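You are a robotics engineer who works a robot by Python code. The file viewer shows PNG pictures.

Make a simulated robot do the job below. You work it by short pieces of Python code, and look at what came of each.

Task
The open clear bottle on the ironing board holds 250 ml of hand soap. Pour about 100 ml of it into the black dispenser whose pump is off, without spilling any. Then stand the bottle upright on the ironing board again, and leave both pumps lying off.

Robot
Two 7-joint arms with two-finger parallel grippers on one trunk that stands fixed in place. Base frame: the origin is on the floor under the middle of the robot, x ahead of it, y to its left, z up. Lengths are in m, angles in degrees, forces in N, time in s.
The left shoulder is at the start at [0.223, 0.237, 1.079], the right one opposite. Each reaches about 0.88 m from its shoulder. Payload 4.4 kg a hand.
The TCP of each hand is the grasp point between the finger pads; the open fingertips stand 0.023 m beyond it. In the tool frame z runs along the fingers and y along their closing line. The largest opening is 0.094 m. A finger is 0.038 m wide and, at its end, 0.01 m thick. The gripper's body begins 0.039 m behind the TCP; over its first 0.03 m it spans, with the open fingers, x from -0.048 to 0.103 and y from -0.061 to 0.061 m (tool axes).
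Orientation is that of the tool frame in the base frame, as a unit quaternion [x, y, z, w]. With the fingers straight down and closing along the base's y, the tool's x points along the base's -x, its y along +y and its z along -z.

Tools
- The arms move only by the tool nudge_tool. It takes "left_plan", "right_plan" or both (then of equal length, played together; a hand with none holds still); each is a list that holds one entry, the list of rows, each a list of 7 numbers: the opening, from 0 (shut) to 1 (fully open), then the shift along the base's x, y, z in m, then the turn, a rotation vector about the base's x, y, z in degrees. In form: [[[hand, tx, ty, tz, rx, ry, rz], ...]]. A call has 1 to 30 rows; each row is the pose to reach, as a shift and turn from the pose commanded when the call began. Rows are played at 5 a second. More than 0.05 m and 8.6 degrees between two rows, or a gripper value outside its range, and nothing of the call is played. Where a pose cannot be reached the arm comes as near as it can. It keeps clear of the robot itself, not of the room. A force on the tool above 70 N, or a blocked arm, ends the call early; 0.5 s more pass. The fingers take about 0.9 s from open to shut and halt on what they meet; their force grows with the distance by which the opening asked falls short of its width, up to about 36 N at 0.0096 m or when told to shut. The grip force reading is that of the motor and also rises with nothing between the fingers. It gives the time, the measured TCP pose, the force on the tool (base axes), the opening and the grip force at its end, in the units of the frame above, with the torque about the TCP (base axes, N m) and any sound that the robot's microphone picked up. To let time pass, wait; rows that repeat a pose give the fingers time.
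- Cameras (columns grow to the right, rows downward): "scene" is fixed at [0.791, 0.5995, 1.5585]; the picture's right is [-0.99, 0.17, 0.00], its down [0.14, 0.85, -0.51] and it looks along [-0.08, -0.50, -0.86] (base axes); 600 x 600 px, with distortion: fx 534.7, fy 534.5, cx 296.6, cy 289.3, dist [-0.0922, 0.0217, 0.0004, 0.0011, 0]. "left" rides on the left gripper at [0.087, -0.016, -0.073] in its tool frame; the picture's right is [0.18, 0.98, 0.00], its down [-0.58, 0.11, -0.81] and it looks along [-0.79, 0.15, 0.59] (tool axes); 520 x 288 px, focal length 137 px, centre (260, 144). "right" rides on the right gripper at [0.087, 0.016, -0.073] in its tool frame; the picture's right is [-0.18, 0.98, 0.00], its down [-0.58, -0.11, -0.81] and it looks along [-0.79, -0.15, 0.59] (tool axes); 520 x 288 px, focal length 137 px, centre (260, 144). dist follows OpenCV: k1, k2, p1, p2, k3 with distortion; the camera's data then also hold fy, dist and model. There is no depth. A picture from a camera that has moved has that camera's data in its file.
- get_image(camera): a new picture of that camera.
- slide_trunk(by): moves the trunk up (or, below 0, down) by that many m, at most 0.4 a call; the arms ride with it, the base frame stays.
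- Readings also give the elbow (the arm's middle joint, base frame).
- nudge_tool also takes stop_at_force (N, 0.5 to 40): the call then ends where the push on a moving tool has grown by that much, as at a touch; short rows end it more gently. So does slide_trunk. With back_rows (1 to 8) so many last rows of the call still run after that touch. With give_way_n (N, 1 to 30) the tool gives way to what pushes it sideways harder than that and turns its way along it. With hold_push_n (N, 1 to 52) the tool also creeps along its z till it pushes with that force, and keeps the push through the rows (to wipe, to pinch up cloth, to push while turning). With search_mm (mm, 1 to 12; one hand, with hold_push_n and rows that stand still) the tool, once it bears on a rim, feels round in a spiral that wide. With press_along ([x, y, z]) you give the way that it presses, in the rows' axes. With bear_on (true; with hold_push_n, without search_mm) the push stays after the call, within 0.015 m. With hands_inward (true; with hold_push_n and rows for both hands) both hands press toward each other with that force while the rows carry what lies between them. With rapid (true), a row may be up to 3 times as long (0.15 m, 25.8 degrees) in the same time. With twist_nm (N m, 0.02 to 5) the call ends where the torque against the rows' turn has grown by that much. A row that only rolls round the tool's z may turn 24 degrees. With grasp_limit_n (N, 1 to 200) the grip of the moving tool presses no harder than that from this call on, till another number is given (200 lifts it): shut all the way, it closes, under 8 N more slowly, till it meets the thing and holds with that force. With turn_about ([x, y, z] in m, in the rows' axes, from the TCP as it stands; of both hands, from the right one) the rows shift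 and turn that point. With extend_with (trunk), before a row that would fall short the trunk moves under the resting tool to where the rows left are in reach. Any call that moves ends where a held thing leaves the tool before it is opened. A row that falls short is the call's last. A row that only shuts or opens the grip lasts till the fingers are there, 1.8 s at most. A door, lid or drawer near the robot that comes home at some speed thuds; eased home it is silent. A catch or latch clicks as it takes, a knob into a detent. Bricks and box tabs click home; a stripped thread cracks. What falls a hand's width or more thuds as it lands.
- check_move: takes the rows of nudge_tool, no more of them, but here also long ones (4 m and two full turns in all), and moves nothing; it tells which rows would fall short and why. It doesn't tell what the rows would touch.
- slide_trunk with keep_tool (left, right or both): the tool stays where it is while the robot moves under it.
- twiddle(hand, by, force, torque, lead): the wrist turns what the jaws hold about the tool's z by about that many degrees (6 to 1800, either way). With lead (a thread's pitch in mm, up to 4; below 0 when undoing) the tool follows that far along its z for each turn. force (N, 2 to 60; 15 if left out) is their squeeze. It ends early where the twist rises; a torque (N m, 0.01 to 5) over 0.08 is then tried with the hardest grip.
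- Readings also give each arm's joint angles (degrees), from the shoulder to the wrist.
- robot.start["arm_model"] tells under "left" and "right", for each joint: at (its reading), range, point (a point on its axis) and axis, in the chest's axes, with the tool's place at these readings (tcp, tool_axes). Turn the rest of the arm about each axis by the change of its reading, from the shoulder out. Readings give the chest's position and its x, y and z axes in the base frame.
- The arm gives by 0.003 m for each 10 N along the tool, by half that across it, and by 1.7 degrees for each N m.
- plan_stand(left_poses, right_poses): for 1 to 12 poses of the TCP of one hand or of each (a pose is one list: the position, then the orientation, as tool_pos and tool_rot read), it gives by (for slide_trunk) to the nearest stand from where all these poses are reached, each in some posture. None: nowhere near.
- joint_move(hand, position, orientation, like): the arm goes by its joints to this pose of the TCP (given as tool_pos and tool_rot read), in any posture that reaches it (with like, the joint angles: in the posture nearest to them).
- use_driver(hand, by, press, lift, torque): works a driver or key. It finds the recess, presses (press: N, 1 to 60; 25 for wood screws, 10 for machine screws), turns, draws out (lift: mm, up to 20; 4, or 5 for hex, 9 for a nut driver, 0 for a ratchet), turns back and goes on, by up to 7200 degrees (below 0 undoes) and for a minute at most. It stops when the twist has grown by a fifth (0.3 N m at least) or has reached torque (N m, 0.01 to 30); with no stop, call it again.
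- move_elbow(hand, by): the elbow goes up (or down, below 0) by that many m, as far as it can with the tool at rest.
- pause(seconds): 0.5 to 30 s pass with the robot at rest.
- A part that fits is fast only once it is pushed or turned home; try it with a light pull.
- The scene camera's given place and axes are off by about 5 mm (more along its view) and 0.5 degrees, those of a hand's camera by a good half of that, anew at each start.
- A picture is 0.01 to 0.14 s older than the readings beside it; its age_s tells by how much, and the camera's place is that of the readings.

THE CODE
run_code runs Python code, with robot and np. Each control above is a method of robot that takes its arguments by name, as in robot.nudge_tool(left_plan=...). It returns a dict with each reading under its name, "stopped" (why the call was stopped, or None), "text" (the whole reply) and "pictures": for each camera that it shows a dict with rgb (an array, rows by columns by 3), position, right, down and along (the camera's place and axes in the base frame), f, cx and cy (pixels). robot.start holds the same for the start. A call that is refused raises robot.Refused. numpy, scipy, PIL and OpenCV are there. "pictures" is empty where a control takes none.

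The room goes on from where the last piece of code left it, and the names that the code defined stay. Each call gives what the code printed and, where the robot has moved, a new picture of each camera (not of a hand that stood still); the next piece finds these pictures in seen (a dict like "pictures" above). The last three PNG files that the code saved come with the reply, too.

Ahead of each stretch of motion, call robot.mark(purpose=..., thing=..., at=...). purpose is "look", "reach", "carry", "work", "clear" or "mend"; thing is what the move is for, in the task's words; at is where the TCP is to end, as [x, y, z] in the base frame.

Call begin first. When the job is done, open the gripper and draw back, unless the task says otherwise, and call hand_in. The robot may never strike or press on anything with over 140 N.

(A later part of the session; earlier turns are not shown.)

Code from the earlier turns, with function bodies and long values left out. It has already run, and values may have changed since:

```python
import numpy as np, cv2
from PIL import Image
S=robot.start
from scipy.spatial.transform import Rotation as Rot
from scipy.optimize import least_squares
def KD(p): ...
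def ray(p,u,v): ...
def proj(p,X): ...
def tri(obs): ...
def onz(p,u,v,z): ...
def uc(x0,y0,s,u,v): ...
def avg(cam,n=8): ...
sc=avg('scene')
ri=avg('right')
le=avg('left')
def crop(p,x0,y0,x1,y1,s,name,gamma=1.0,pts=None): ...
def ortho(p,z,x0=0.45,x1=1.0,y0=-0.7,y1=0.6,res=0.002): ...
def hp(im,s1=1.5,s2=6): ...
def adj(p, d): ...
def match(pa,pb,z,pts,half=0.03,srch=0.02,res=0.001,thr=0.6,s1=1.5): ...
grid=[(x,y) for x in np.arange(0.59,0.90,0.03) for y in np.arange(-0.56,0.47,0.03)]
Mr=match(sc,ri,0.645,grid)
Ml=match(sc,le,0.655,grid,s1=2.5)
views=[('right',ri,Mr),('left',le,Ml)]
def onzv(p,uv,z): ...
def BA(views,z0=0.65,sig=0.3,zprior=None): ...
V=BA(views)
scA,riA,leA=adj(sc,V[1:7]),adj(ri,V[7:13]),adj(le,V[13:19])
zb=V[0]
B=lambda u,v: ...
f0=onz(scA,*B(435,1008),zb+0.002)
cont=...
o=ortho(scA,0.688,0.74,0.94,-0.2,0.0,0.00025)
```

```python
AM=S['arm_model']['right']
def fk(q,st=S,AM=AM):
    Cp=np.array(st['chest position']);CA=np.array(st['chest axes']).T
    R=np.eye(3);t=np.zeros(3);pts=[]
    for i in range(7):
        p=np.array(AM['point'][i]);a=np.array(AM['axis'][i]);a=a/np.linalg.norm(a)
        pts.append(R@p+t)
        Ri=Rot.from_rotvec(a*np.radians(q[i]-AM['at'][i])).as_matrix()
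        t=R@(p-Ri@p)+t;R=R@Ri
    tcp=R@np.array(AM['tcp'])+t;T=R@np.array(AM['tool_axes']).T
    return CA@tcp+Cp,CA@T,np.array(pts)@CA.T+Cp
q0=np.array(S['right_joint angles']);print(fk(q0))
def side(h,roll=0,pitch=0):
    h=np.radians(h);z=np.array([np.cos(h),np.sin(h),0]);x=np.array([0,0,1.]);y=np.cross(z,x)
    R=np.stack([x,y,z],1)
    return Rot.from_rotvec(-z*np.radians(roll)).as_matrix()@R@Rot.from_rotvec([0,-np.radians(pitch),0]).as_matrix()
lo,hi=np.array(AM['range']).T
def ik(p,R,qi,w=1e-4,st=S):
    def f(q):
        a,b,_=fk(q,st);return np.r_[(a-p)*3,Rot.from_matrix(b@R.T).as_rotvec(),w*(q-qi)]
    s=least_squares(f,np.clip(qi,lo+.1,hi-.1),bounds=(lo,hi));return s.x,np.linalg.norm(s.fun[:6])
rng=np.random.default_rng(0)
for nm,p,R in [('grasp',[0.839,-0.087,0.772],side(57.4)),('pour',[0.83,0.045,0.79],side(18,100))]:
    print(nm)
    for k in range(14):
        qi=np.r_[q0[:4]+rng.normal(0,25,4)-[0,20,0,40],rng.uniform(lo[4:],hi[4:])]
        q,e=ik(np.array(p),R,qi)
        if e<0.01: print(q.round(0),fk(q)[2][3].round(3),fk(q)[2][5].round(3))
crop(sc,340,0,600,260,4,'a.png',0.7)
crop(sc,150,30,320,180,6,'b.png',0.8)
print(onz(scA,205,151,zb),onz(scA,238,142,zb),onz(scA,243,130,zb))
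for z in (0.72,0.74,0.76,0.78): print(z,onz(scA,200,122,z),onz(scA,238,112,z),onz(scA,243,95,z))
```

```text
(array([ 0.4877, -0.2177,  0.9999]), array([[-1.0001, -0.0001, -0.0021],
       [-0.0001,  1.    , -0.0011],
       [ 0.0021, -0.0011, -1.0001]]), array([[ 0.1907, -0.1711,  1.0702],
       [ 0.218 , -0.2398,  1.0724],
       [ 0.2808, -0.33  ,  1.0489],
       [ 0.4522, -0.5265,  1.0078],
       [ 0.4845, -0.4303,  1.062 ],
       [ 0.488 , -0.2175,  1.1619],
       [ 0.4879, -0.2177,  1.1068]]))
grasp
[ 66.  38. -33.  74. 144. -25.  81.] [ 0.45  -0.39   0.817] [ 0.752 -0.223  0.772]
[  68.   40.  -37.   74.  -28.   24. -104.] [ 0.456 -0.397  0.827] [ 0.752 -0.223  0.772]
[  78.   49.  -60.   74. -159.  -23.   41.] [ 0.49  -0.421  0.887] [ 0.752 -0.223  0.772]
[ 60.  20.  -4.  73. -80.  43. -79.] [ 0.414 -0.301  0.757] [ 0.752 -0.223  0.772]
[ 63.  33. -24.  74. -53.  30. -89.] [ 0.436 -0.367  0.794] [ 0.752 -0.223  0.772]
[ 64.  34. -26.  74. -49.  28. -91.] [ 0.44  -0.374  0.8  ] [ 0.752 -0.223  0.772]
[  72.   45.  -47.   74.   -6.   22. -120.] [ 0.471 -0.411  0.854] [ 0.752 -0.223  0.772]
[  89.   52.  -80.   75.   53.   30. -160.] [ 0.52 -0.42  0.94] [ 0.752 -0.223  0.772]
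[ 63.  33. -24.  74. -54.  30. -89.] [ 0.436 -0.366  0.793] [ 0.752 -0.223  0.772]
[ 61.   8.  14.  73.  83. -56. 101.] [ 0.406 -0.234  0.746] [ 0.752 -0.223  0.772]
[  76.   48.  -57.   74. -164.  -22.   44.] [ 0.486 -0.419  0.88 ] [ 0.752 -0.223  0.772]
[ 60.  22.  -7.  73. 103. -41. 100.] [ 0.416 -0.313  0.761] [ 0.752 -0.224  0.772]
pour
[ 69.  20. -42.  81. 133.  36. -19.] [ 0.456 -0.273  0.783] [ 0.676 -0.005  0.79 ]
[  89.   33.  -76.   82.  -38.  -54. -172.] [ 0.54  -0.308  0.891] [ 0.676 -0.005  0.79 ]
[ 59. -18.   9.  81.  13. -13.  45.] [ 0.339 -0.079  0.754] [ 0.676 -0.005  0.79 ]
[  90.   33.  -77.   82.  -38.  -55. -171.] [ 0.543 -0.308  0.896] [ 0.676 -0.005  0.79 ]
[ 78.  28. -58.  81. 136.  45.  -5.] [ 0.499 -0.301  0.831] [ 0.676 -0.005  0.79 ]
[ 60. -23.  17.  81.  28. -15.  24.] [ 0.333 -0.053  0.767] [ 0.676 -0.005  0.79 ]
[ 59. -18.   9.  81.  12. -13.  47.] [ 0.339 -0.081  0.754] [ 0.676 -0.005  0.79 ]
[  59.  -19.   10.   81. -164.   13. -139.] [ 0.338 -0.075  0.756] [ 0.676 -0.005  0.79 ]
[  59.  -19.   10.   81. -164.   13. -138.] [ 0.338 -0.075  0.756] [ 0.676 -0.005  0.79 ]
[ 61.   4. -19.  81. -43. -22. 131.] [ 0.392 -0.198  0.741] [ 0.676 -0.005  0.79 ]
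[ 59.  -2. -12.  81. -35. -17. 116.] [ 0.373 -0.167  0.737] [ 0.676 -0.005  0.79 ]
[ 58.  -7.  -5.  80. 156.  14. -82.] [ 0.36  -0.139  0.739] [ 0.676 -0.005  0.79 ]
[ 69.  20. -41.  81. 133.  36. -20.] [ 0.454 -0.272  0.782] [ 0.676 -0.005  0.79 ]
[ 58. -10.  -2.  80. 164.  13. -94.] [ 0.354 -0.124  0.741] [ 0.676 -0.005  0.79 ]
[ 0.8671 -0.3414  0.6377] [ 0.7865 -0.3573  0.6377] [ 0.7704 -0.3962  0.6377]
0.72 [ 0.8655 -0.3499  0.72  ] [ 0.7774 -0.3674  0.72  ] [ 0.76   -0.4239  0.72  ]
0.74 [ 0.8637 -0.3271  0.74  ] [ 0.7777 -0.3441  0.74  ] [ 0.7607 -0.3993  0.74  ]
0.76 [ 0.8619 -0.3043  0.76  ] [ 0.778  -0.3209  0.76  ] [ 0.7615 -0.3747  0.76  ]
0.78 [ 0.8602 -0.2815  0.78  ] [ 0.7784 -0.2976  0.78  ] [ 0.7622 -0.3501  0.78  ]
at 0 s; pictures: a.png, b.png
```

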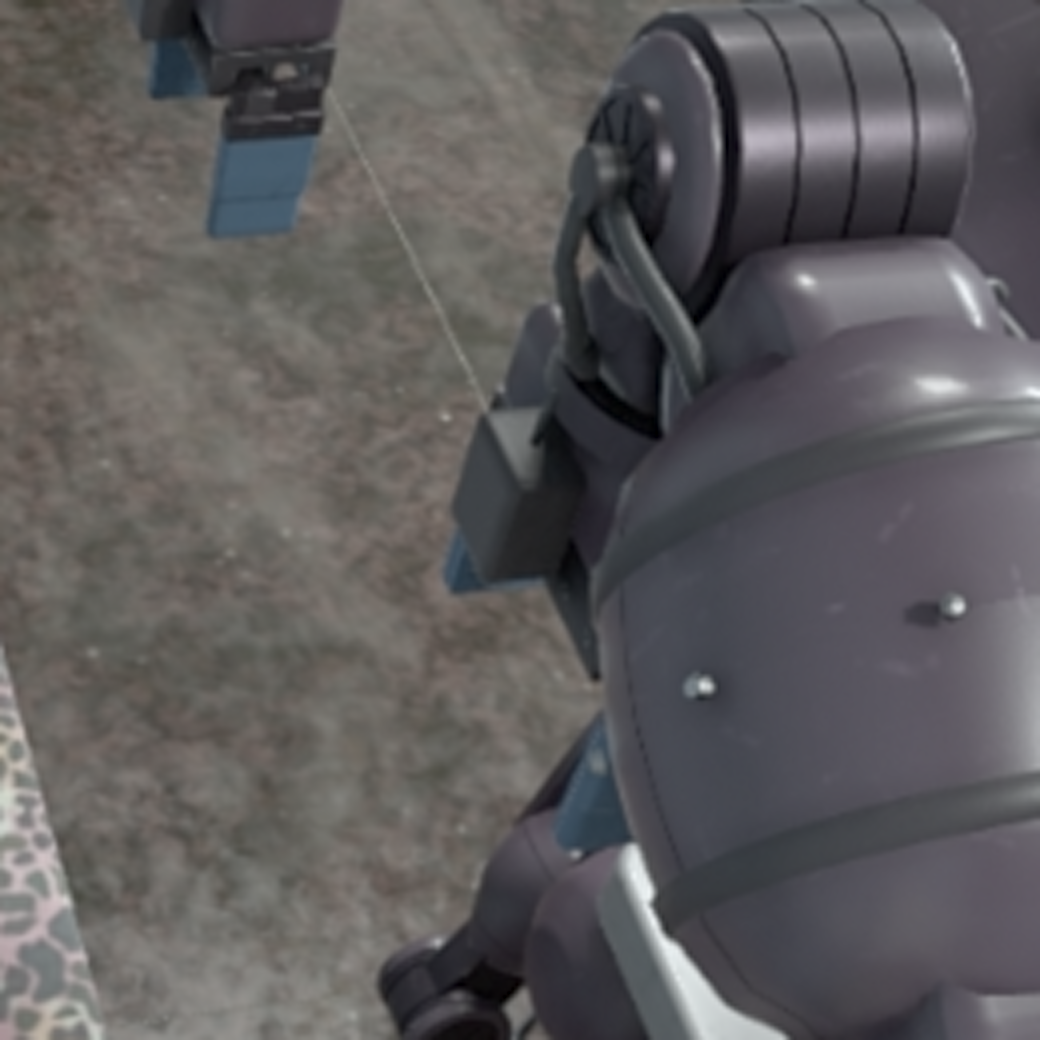

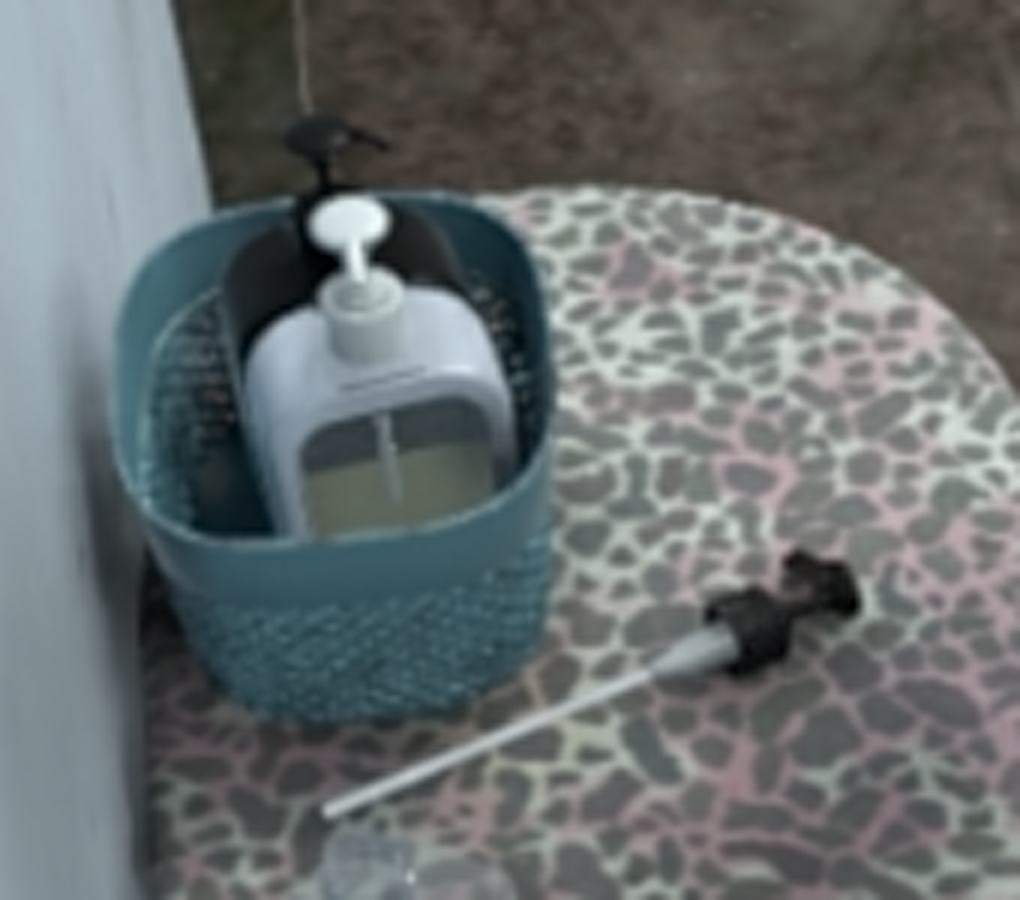

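```python
bc=np.array([0.845,-0.077]);hd=57.4
dirh=lambda h:np.array([np.cos(np.radians(h)),np.sin(np.radians(h)),0])
pre=np.r_[bc,0.83]-0.102*dirh(hd)
qp,e=ik(pre,side(hd),np.array([66,42,-28,95,135,-30,85.]));print(qp,e)
cur={'p':np.array(S['right_tool_pos']),'R':Rot.from_quat(S['right_tool_rot']).as_matrix()}
def rows(poses,g):
    gs=g if hasattr(g,'__len__') else [g]*len(poses)
    return [[[float(gi),*map(float,p-cur['p']),*map(float,Rot.from_matrix(R@cur['R'].T).as_rotvec(degrees=True))] for (p,R),gi in zip(poses,gs)]]
def steps(poses):
    P=[(cur['p'],cur['R'])]+list(poses)
    return max(np.linalg.norm(a[0]-b[0]) for a,b in zip(P,P[1:])),max(np.degrees(Rot.from_matrix(a[1]@b[1].T).magnitude()) for a,b in zip(P,P[1:]))
def slerp(Ra,Rb,s): return Rot.from_rotvec(Rot.from_matrix(Rb@Ra.T).as_rotvec()*s).as_matrix()@Ra
def ease(n,a=0.2):
    t=(np.arange(n)+.5)/n;v=np.minimum(1,np.minimum(t,1-t)/a+0.1);s=np.cumsum(v);return s/s[-1]
q=q0.copy()
for s in np.linspace(0,1,11):
    p,R,pts=fk(q0+(qp-q0)*s)
    Rs=slerp(cur['R'],side(hd),s);ps=cur['p']+(pre-cur['p'])*s
    q,e=ik(ps,Rs,q)
    print(round(s,1),p.round(3),round(np.degrees(Rot.from_matrix(R@Rs.T).magnitude()),1),'| straight',q.round(0),round(e,4),fk(q)[2][5].round(3))
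path=[(cur['p']+(pre-cur['p'])*s,slerp(cur['R'],side(hd),s)) for s in np.linspace(0,1,13)[1:]]
gp=np.r_[bc,0.772]-0.012*dirh(hd)
path+=[(gp,side(hd)),(gp+[0,0,0.04],side(hd)),(gp+[0,0.02,0.05],side(35,15)),(np.array([0.83,-0.02,0.81]),side(18,40)),(np.array([0.82,0.03,0.80]),side(18,70)),(np.array([0.82,0.04,0.79]),side(18,90)),(np.array([0.82,0.04,0.80]),side(18,108))]
print(robot.check_move(right_plan=rows(path,1))['text'])
```

```text
[ 57.573   50.7909 -27.0884  91.3244 138.9338 -23.4075  93.8381] 1.4726417297758705e-05
0.0 [ 0.488 -0.218  1.   ] 0.1 | straight [  80.   71.  -18.  144.  104. -115.   89.] 0.0 [ 0.488 -0.218  1.162]
0.1 [ 0.5   -0.19   0.991] 7.1 | straight [  73.   70.  -15.  137.  103. -108.   90.] 0.0 [ 0.531 -0.239  1.142]
0.2 [ 0.515 -0.163  0.986] 12.7 | straight [  67.   68.  -12.  131.  102. -102.   91.] 0.0 [ 0.568 -0.261  1.117]
0.3 [ 0.536 -0.14   0.983] 16.8 | straight [ 63.  64. -10. 125. 102. -95.  93.] 0.0 [ 0.6   -0.283  1.087]
0.4 [ 0.563 -0.122  0.98 ] 19.3 | straight [ 59.  60.  -8. 119. 102. -89.  96.] 0.0 [ 0.626 -0.301  1.053]
0.5 [ 0.597 -0.109  0.974] 20.1 | straight [ 56.  56.  -7. 114. 102. -82.  99.] 0.0 [ 0.648 -0.316  1.016]
0.6 [ 0.635 -0.104  0.963] 19.2 | straight [ 54.  51.  -5. 109. 101. -76. 101.] 0.0 [ 0.664 -0.326  0.978]
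0.7 [ 0.676 -0.106  0.945] 16.7 | straight [ 53.  45.  -4. 104. 101. -69. 105.] 0.0 [ 0.677 -0.329  0.938]
0.8 [ 0.718 -0.117  0.917] 12.6 | straight [ 52.  40.  -3. 100. 101. -61. 108.] 0.0 [ 0.687 -0.326  0.9  ]
0.9 [ 0.757 -0.136  0.879] 7.0 | straight [ 52.  34.  -2.  95. 100. -53. 111.] 0.0 [ 0.695 -0.316  0.863]
1.0 [ 0.79  -0.163  0.83 ] 0.0 | straight [ 52.  29.  -1.  91.  99. -45. 115.] 0.0 [ 0.703 -0.299  0.83 ]
every row is in reach
at 0 s; pictures: scene
```

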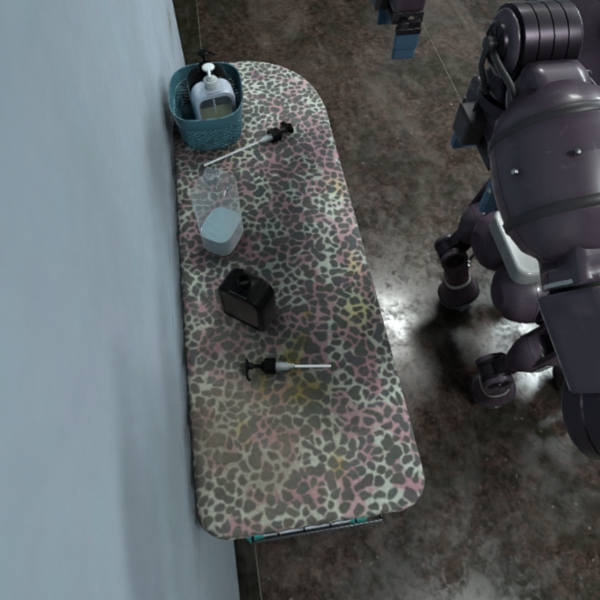

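```python
LOG=[]
def go(poses,g,**kw):
    st=steps(poses);assert st[0]<=0.05 and st[1]<=8.6,st
    r=robot.nudge_tool(right_plan=rows(poses,g),**kw)
    if r['stopped'] is None: cur['p'],cur['R']=np.array(poses[-1][0]),poses[-1][1]
    else: cur['p'],cur['R']=np.array(r['right_tool_pos']),Rot.from_quat(r['right_tool_rot']).as_matrix()
    LOG.append(r);return r
path=[(cur['p']+(pre-cur['p'])*s,slerp(cur['R'],side(hd),s)) for s in ease(22)]
print(steps(path))
robot.mark(purpose='reach',thing='open clear bottle',at=[float(x) for x in gp])
r=go(path,1);print(r['text'])
```

```text
(np.float64(0.019008286040869387), np.float64(7.609891649004092))
t: 4.8
left_tool_pos: [0.5058, 0.1996, 1.0969]
left_tool_rot: [0.0, 1.0, 0.001, 0.0]
left_wrist_force: [0.4, 0.1, 1.4]
left_torque: [-0.02, -0.01, 0.01]
left_finger_gap: 0.0941
left_gripper_force: 0.0
left_joint angles: [103.7, 75.5, -29.1, 134.6, 117.7, -113.4, 89.9]
left_elbow: [0.479, 0.5108, 1.1071]
right_tool_pos: [0.7882, -0.1638, 0.8293]
right_tool_rot: [0.62, 0.339, 0.619, -0.342]
right_wrist_force: [0.1, -0.2, 0.1]
right_torque: [0.02, 0.0, 0.02]
right_finger_gap: 0.0941
right_gripper_force: 0.0
right_joint angles: [52.2, 35.5, -7.8, 91.0, 107.5, -38.2, 112.1]
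right_elbow: [0.3765, -0.4097, 0.7726]
right joints allow a turn about the tool's z of: [90.0, -280.0]
trunk travel left (down, up): [-0.089, 0.299]
chest position: [0.1743, -0.0004, 1.0818]
chest axes: [[0.8326, 0.0, -0.5538], [0.0, 1.0, 0.0], [0.5538, 0.0, 0.8326]]
at 5 s; pictures: scene, right
```

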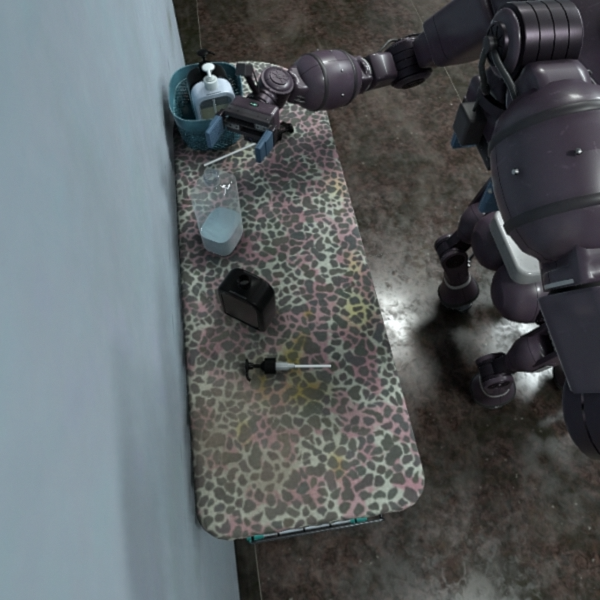

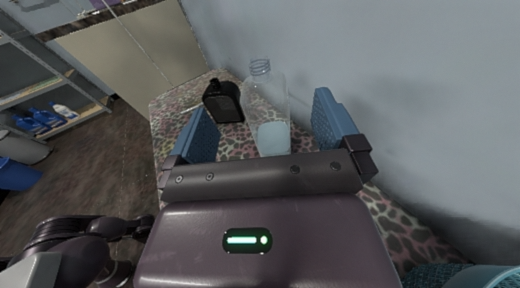

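```python
r1=avg('right');s1=avg('scene')
print({k:v for k,v in r1.items() if k not in('rgb','rgbf')})
grid2=[(x,y) for x in np.arange(0.59,0.92,0.02) for y in np.arange(-0.40,0.40,0.02)]
M1=match(scA,adj(r1,V[7:13]),zb,grid2,half=0.02,srch=0.012,thr=0.7);print(len(M1))
views=[('right',ri,Mr),('left',le,Ml),('right',r1,M1)]
V=BA(views,0.638);zb=V[0]
scA,riA,leA=adj(sc,V[1:7]),adj(adj(ri,V[7:13]),V[19:25]),adj(le,V[13:19]);r1A=adj(adj(r1,V[7:13]),V[31:37]);print(V[19:].reshape(-1,6))
crop(r1,190,45,310,165,9,'a.png',0.7)
crop(r1,235,50,295,110,16,'b.png',1.0)
crop(s1,180,40,380,200,5,'c.png',0.7)
```

```text
{'position': array([ 0.7635, -0.2331,  0.9161]), 'right': array([ 0.8296, -0.5258, -0.1879]), 'down': array([-0.5254, -0.6211, -0.5816]), 'along': array([ 0.1891,  0.5812, -0.7915]), 'f': 136.7, 'cx': 260.0, 'cy': 144.0, 'age_s': 0.101}
106
z 0.6387960284228744 sd 0.0013009017816897968 med res 0.0449499020240764
scene [ 0.0013  0.0067 -0.0032 -0.1002 -0.6195 -0.1772] [0.0016 0.0016 0.0016 0.0397 0.0598 0.0505]
right [ 0.0021  0.0037 -0.0014 -0.2589 -0.1372  0.2117] [0.0009 0.0005 0.0016 0.0539 0.0381 0.0538]
left [ 0.0021 -0.0004 -0.003   0.1787  0.2256  0.2013] [0.0009 0.0009 0.0018 0.0904 0.0639 0.0586]
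[[ 0.0001  0.      0.0001 -0.0107  0.0015 -0.0001]
 [ 0.     -0.     -0.      0.0046  0.0058  0.0052]
 [-0.      0.0001 -0.0001  0.0041 -0.0051  0.0055]]
at 5 s; pictures: a.png, b.png, c.png
```

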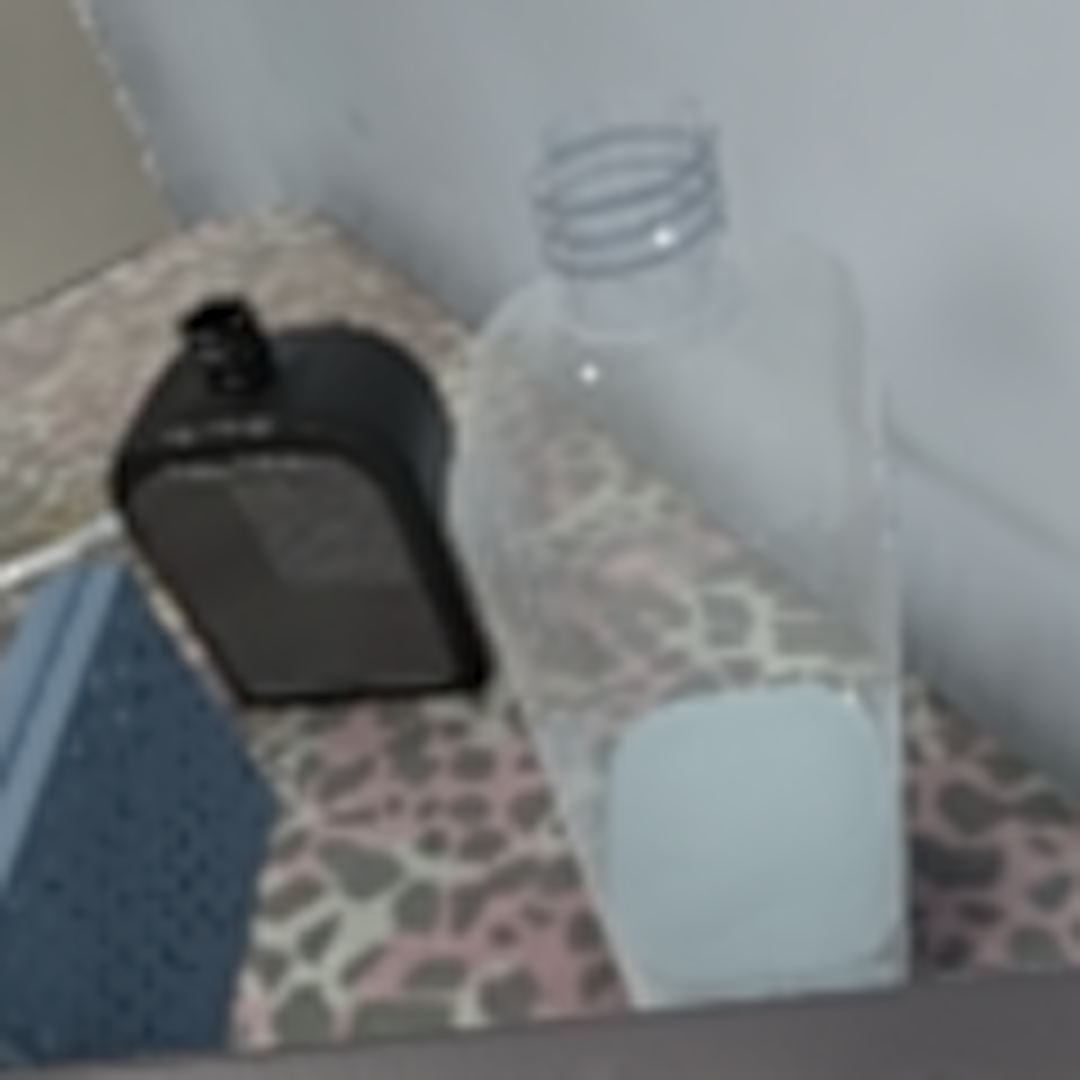

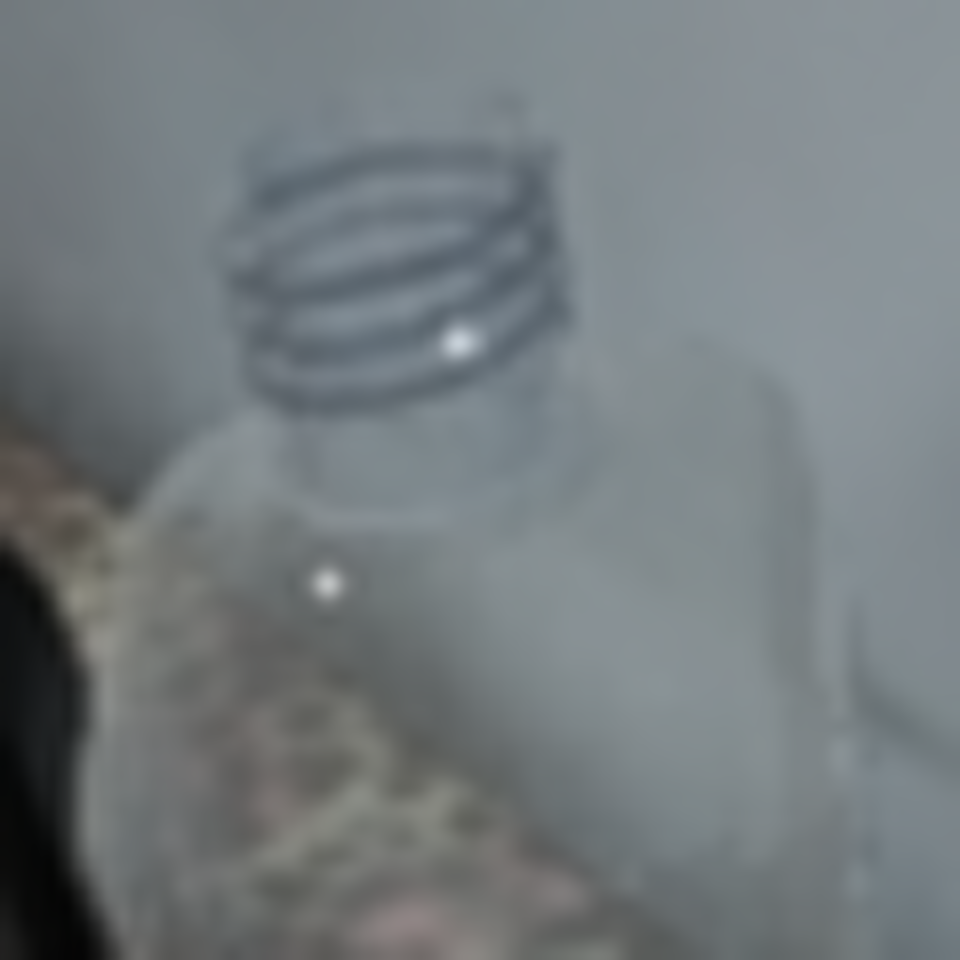

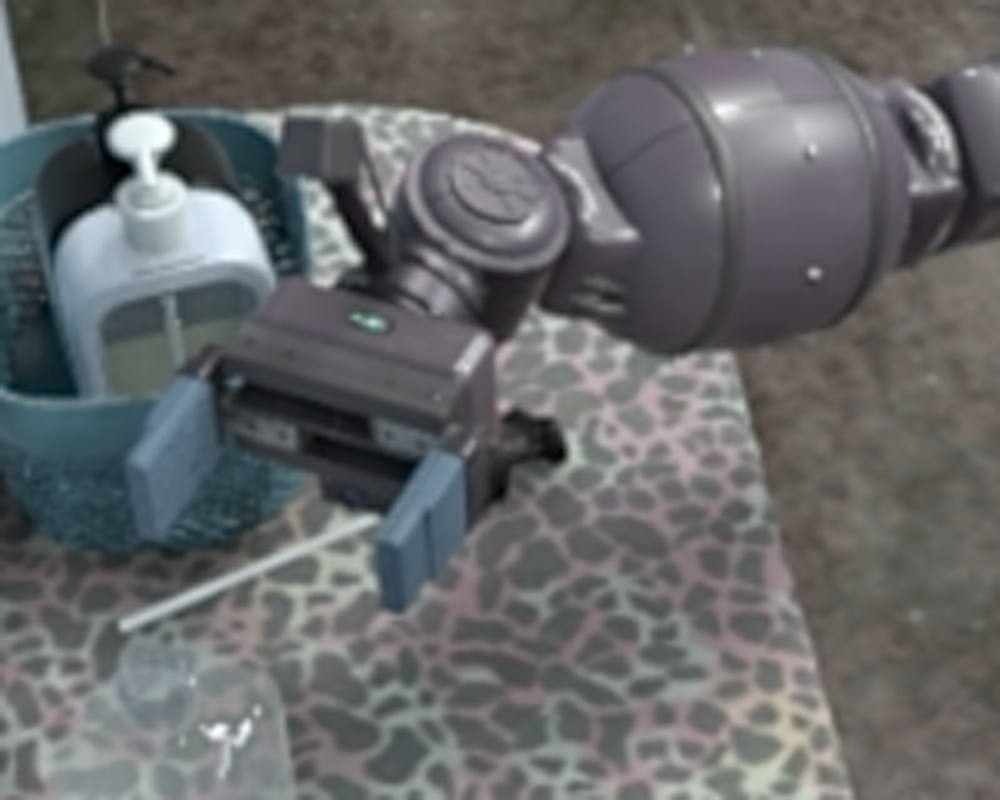

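```python
A=lambda u,v:uc(190,45,9,u,v)
contR=[(608,800),(618,748),(645,712),(700,693),(780,684),(835,690),(868,718),(886,780),(895,860),(892,920),(868,955),(800,975),(700,987),(655,975),(620,925),(608,860)]
def sup(X,c,h,a,b,n):
    d=X[:,:2]-c;u=d@dirh(h)[:2];v=d@dirh(h+90)[:2]
    k=(np.abs(u/a)**n+np.abs(v/b)**n)**(1/n);return np.hypot(u,v)*(1-1/k)
def f(v):
    X=np.vstack([onzv(scA,[B(*c) for c in cont],v[6]),onzv(r1A,[A(*c) for c in contR],v[6])])
    return sup(X,v[:2],*v[2:6])*1000
s=least_squares(f,[0.845,-0.077,57,0.043,0.033,4,0.688],x_scale=[.001,.001,1,.001,.001,.3,.001]);print(s.x,np.std(s.fun));BF=s.x
print('disp mouth',tri([(scA,*uc(210,255,12,410,298)),(riA,*uc(335,85,14,532,612)),(r1A,*A(216,315))]))
print('bottle mouth',tri([(scA,*B(308,190)),(r1A,*uc(235,50,16,385,155))]))
def ring(c,r,z,n=40):
    t=np.linspace(0,2*np.pi,n,endpoint=False);return np.stack([c[0]+r*np.cos(t),c[1]+r*np.sin(t),np.full(n,z)],1)
def sring(c,h,a,b,n,z,N=80):
    t=np.linspace(0,2*np.pi,N,endpoint=False);k=(np.abs(np.cos(t)/a)**n+np.abs(np.sin(t)/b)**n)**(-1/n)
    return np.r_[c,z]+np.outer(k*np.cos(t),dirh(h))+np.outer(k*np.sin(t),dirh(h+90))
def cropc(p,x0,y0,x1,y1,s,name,lo_=0,hi_=255,pts=None,gamma=1.0):
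    q=dict(p);q['rgbf']=(p.get('rgbf',p['rgb'])-float(lo_))*255/(hi_-lo_);crop(q,x0,y0,x1,y1,s,name,gamma,pts)
M=np.vstack([sring(BF[:2],BF[2],BF[3],BF[4],BF[5],BF[6])]+[sring(BF[:2],BF[2],BF[3]+.002,BF[4]+.002,BF[5],z) for z in (zb,0.79)]+[ring(BF[:2],0.0125,z) for z in (0.84,0.817)])
cropc(r1,225,50,305,160,10,'a.png',70,180,proj(r1A,M))
cropc(s1,180,155,260,265,10,'b.png',30,200,proj(scA,M))
cropc(r1,235,50,295,110,16,'c.png',100,160)
```

```text
[ 0.8466 -0.0728 57.9761  0.0434  0.0329  3.8053  0.6901] 0.9475342685673874
disp mouth (array([0.812 , 0.1106, 0.7619]), [np.float64(0.0004990059291085897), np.float64(0.00227235540064465), np.float64(0.0024438573896509806)])
bottle mouth (array([ 0.8467, -0.0733,  0.8411]), [np.float64(0.0015162516554139683), np.float64(0.0015162516554142692)])
at 5 s; pictures: a.png, b.png, c.png
```

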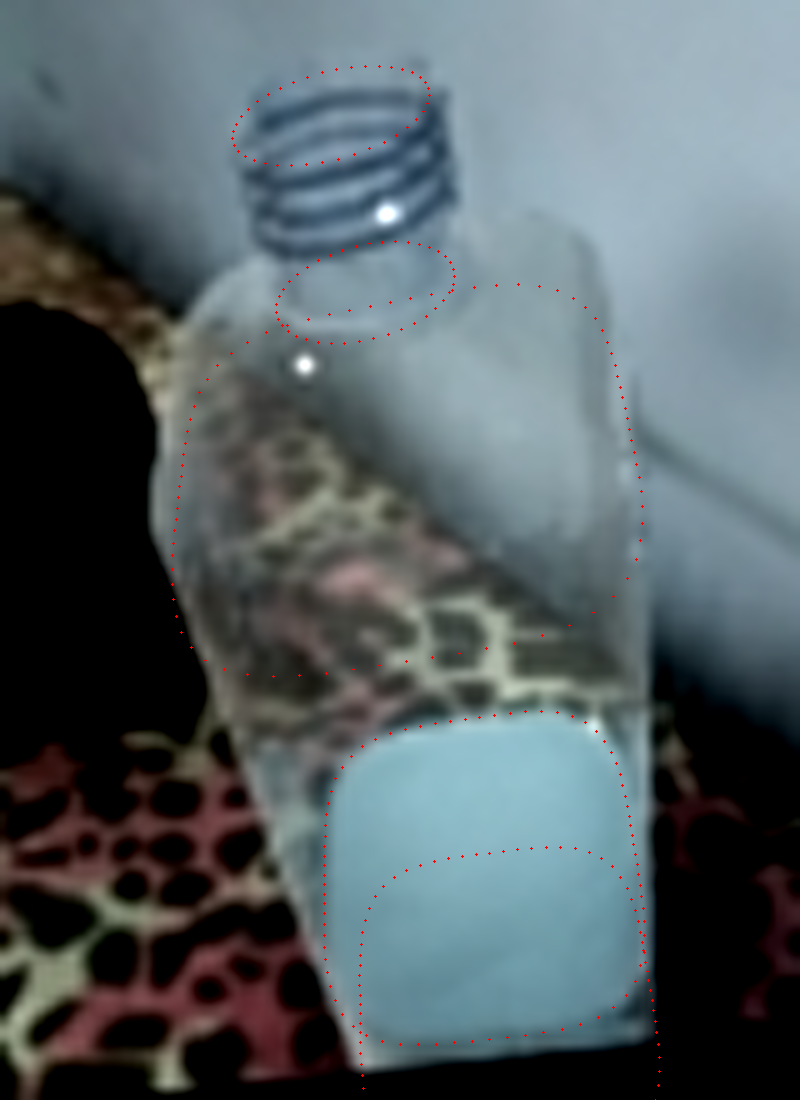

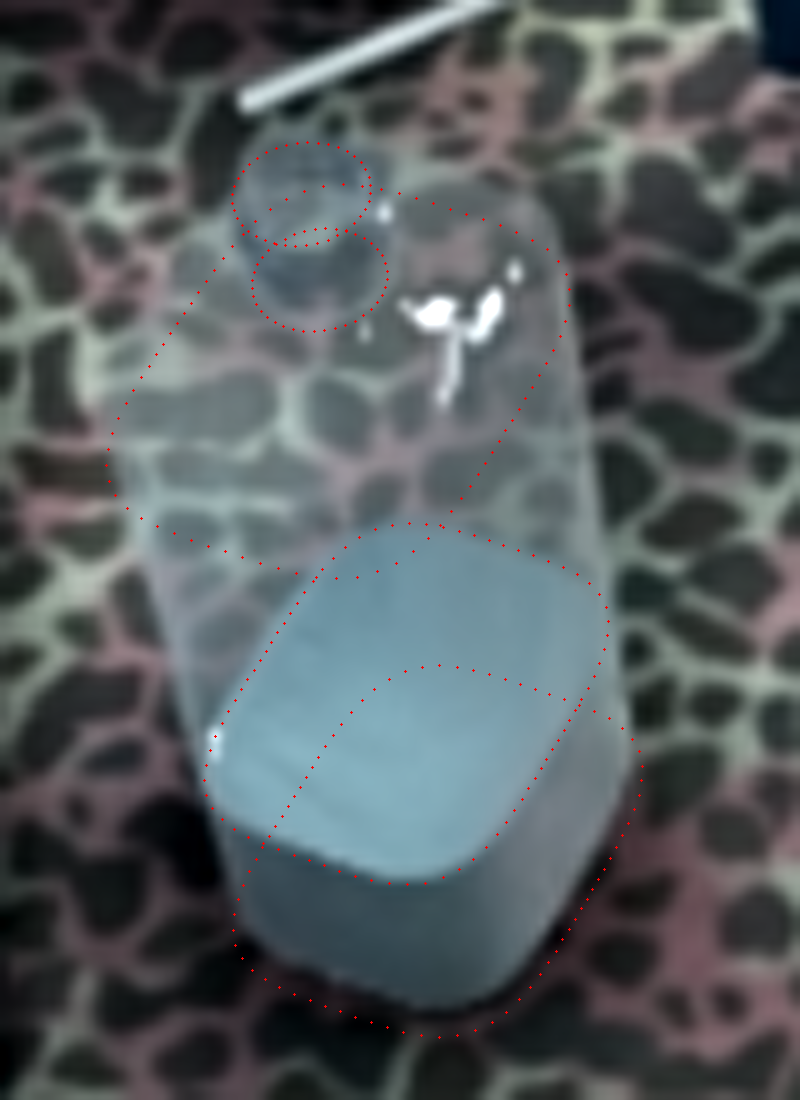

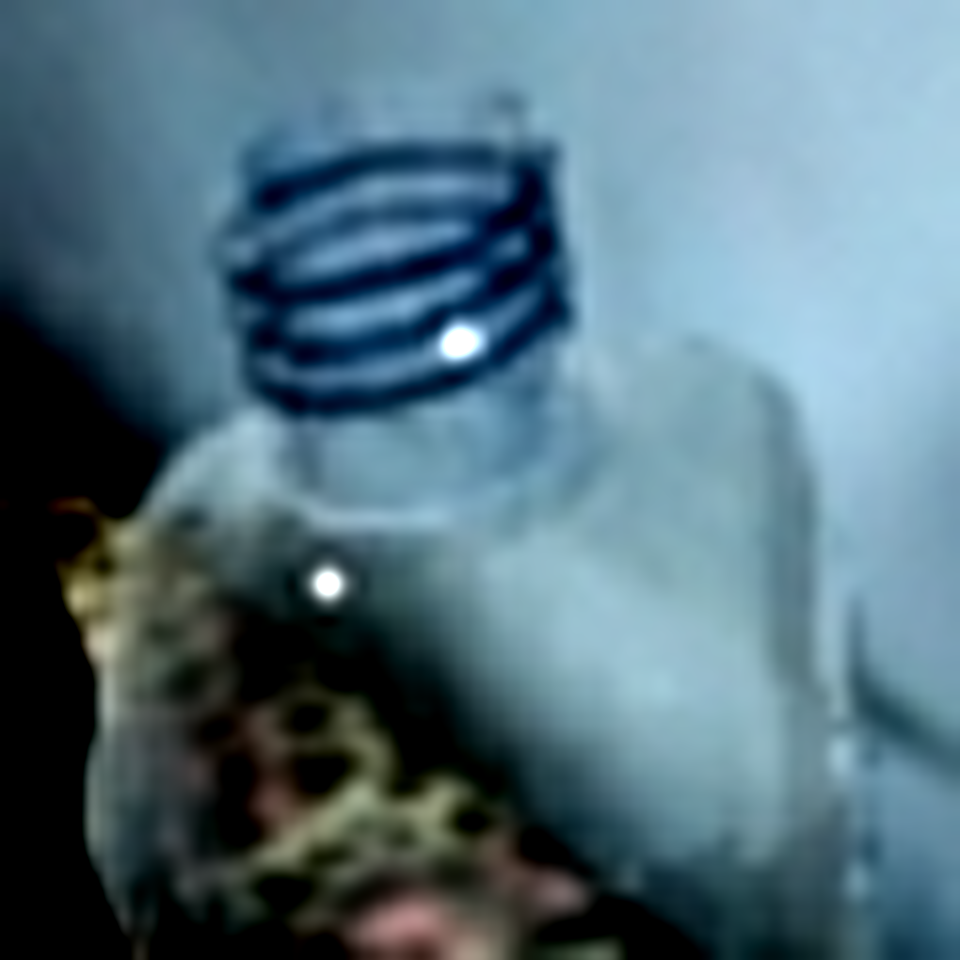

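```python
g=robot.get_image(camera='right');print(g['text'],g.keys())
def half(p,d=-0.5):
    q=dict(p);q['cx']=260+d;q['cy']=144+d;return q
for d in (0,-0.5,-1):
    print(d);vv=BA([(n,half(p,d),M) for n,p,M in views],0.638)
```

```text
taken dict_keys(['stopped', 'text', 'taken', 'pictures'])
0
z 0.6387960284228744 sd 0.0013009017816897968 med res 0.0449499020240764
scene [ 0.0013  0.0067 -0.0032 -0.1002 -0.6195 -0.1772] [0.0016 0.0016 0.0016 0.0397 0.0598 0.0505]
right [ 0.0021  0.0037 -0.0014 -0.2589 -0.1372  0.2117] [0.0009 0.0005 0.0016 0.0539 0.0381 0.0538]
left [ 0.0021 -0.0004 -0.003   0.1787  0.2256  0.2013] [0.0009 0.0009 0.0018 0.0904 0.0639 0.0586]
-0.5
z 0.6384158010010196 sd 0.001300851778653755 med res 0.04190981554051184
scene [-0.002   0.0069 -0.0054 -0.1334 -0.4358 -0.228 ] [0.0016 0.0016 0.0016 0.0394 0.0597 0.0503]
right [ 0.0008  0.0032 -0.0013 -0.0765 -0.1593  0.2292] [0.0009 0.0005 0.0016 0.0538 0.038  0.0538]
left [ 0.0011 -0.0012 -0.0025  0.3003  0.2093  0.2249] [0.0009 0.0009 0.0018 0.0899 0.0635 0.0584]
-1
z 0.6380476584987728 sd 0.0013019349509460396 med res 0.04608059572844601
scene [-0.0053  0.0071 -0.0074 -0.1648 -0.252  -0.2791] [0.0016 0.0016 0.0016 0.0397 0.0597 0.0504]
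right [-0.0006  0.0028 -0.0013  0.1045 -0.182   0.2467] [0.0009 0.0005 0.0016 0.0539 0.0381 0.0539]
left [ 0.0001 -0.0019 -0.0019  0.4234  0.1933  0.249 ] [0.0009 0.0009 0.0018 0.0899 0.0635 0.0584]
at 5 s; pictures: none, as the robot has not moved
```

```python
views=[(n,half(p),M) for n,p,M in views]
V=BA(views,0.638);zb=V[0]
def RC(p): return adj(half(p),V[7:13])
scA,riA,leA,r1A=adj(sc,V[1:7]),RC(ri),adj(half(le),V[13:19]),RC(r1)
s=least_squares(f,[0.845,-0.077,57,0.043,0.033,4,0.688],x_scale=[.001,.001,1,.001,.001,.3,.001]);print(s.x,np.std(s.fun));BF=s.x
print('disp mouth',tri([(scA,*uc(210,255,12,410,298)),(riA,*uc(335,85,14,532,612)),(r1A,*A(216,315))]))
print('disp mouth',tri([(scA,*uc(210,255,12,410,298)),(r1A,*A(216,315))]))
print('bottle mouth',tri([(scA,*B(308,190)),(r1A,*uc(235,50,16,385,165))]))
dm=tri([(scA,*uc(210,255,12,410,298)),(r1A,*A(216,315))])[0]
M=np.vstack([ring(dm[:2],0.011,dm[2],24),ring(dm[:2],0.011,dm[2]-0.016,24)])
crop(r1,198,70,248,128,16,'a.png',0.5,proj(r1A,M))
crop(s1,225,262,265,302,20,'b.png',0.5,proj(scA,M))
crop(ri,355,110,390,140,24,'c.png',0.5,proj(riA,M))
```

```text
z 0.6384158010010196 sd 0.001300851778653755 med res 0.04190981554051184
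scene [-0.002   0.0069 -0.0054 -0.1334 -0.4358 -0.228 ] [0.0016 0.0016 0.0016 0.0394 0.0597 0.0503]
right [ 0.0008  0.0032 -0.0013 -0.0765 -0.1593  0.2292] [0.0009 0.0005 0.0016 0.0538 0.038  0.0538]
left [ 0.0011 -0.0012 -0.0025  0.3003  0.2093  0.2249] [0.0009 0.0009 0.0018 0.0899 0.0635 0.0584]
[ 0.8468 -0.072  57.8866  0.0435  0.0329  3.8     0.6899] 0.8844944836374801
disp mouth (array([0.8123, 0.1113, 0.7617]), [np.float64(0.00026368153310581), np.float64(0.0025851294270186494), np.float64(0.002584185048247814)])
disp mouth (array([0.8129, 0.1121, 0.7637]), [np.float64(0.0007936187430342135), np.float64(0.0007936187430342391)])
bottle mouth (array([ 0.8469, -0.0725,  0.841 ]), [np.float64(0.0009194190164063131), np.float64(0.0009194190164063933)])
at 5 s; pictures: a.png, b.png, c.png
```

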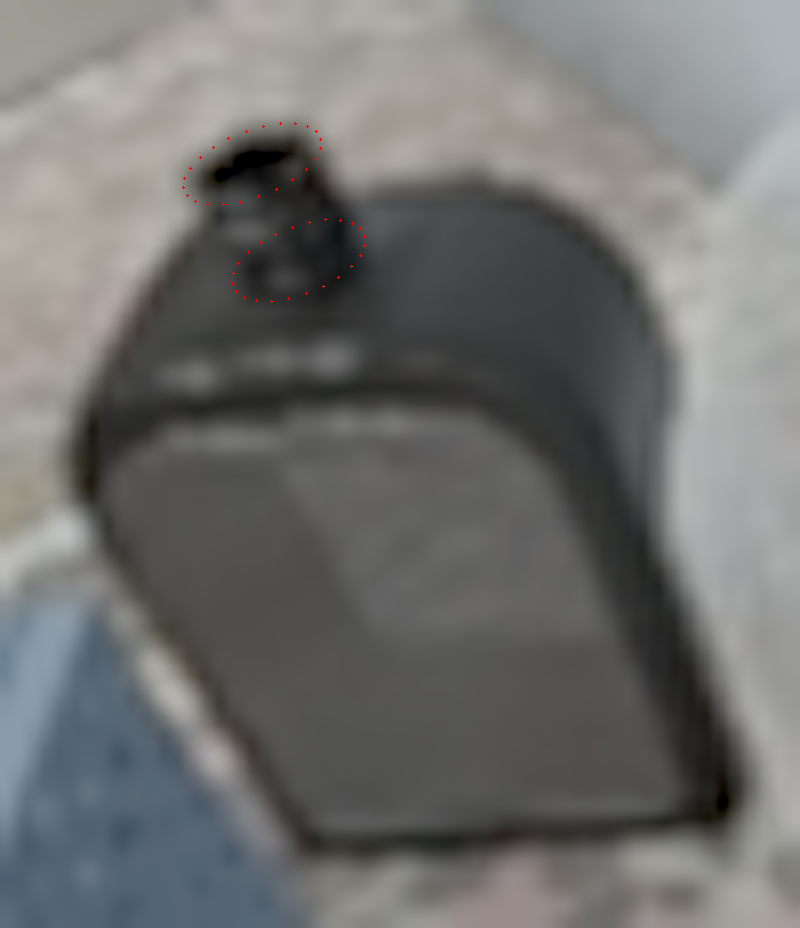

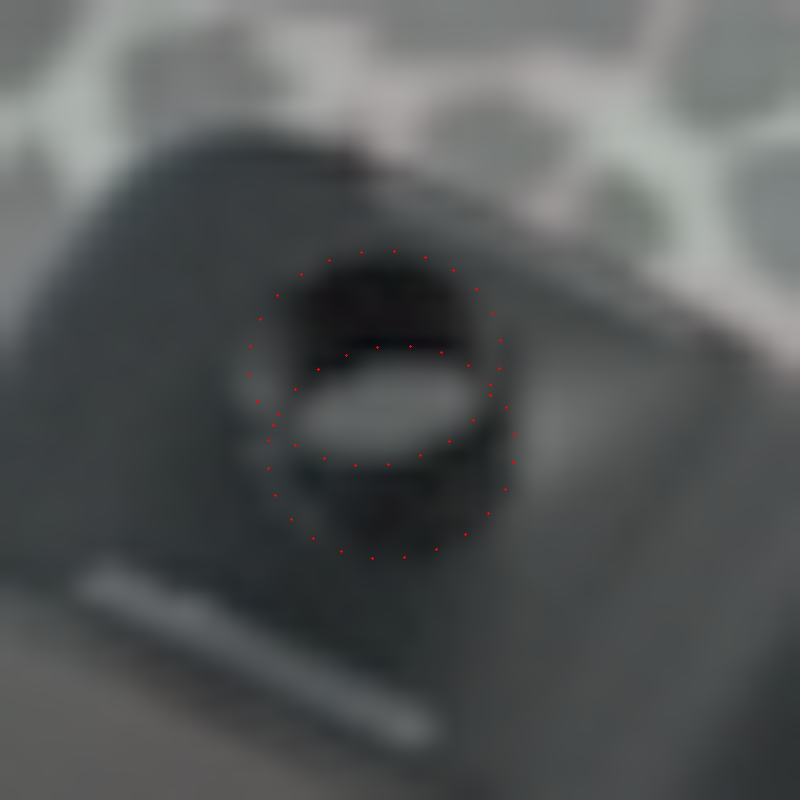

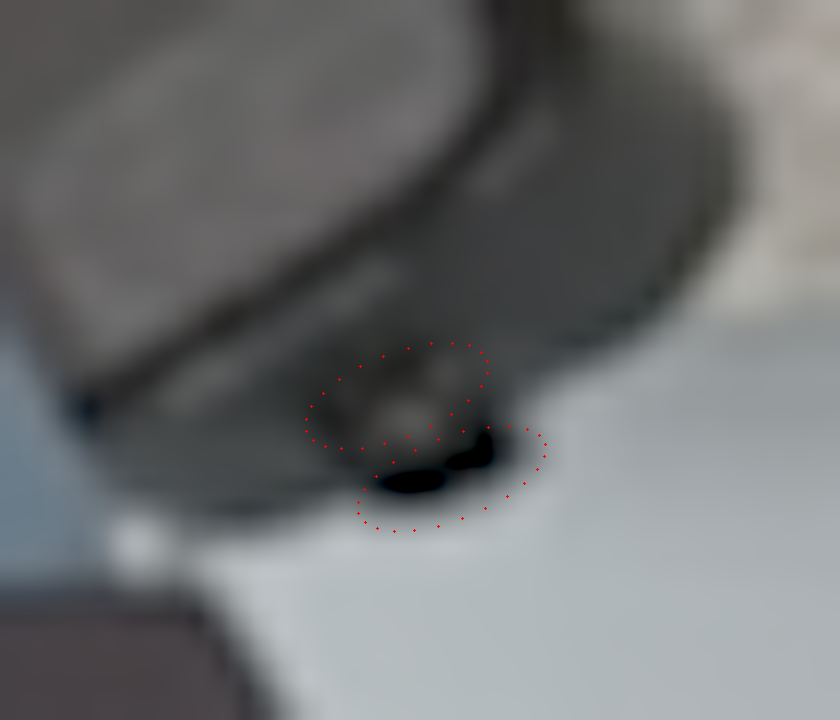

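```python
bc=BF[:2].copy();hd=57.8
gp=np.r_[bc,0.775]-0.0115*dirh(hd)
path=[(cur['p']+(gp-cur['p'])*s,slerp(cur['R'],side(hd),s)) for s in ease(9,0.35)]
robot.mark(purpose='reach',thing='open clear bottle',at=[float(x) for x in gp])
r=go(path,1)
def show(r):
    print('\n'.join(l for l in r['text'].split('\n') if not l.startswith(('left','chest a','trunk'))),'| stopped',r['stopped'])
show(r)
r2=avg('right');s2=avg('scene')
crop(r2,160,0,380,170,5,'a.png',0.8)
crop(s2,170,110,330,290,6,'b.png',0.8)
```

```text
t: 7.0
right_tool_pos: [0.8396, -0.0817, 0.7755]
right_tool_rot: [0.62, 0.34, 0.62, -0.341]
right_wrist_force: [0.2, 0.7, 0.1]
right_torque: [-0.02, 0.02, -0.01]
right_finger_gap: 0.0941
right_gripper_force: 0.1
right_joint angles: [61.1, 23.8, -10.5, 73.4, 107.1, -38.3, 99.9]
right_elbow: [0.4207, -0.322, 0.7655]
right joints allow a turn about the tool's z of: [100.0, -270.0]
chest position: [0.1743, -0.0004, 1.0818] | stopped None
at 7 s; pictures: scene, right, a.png, b.png
```

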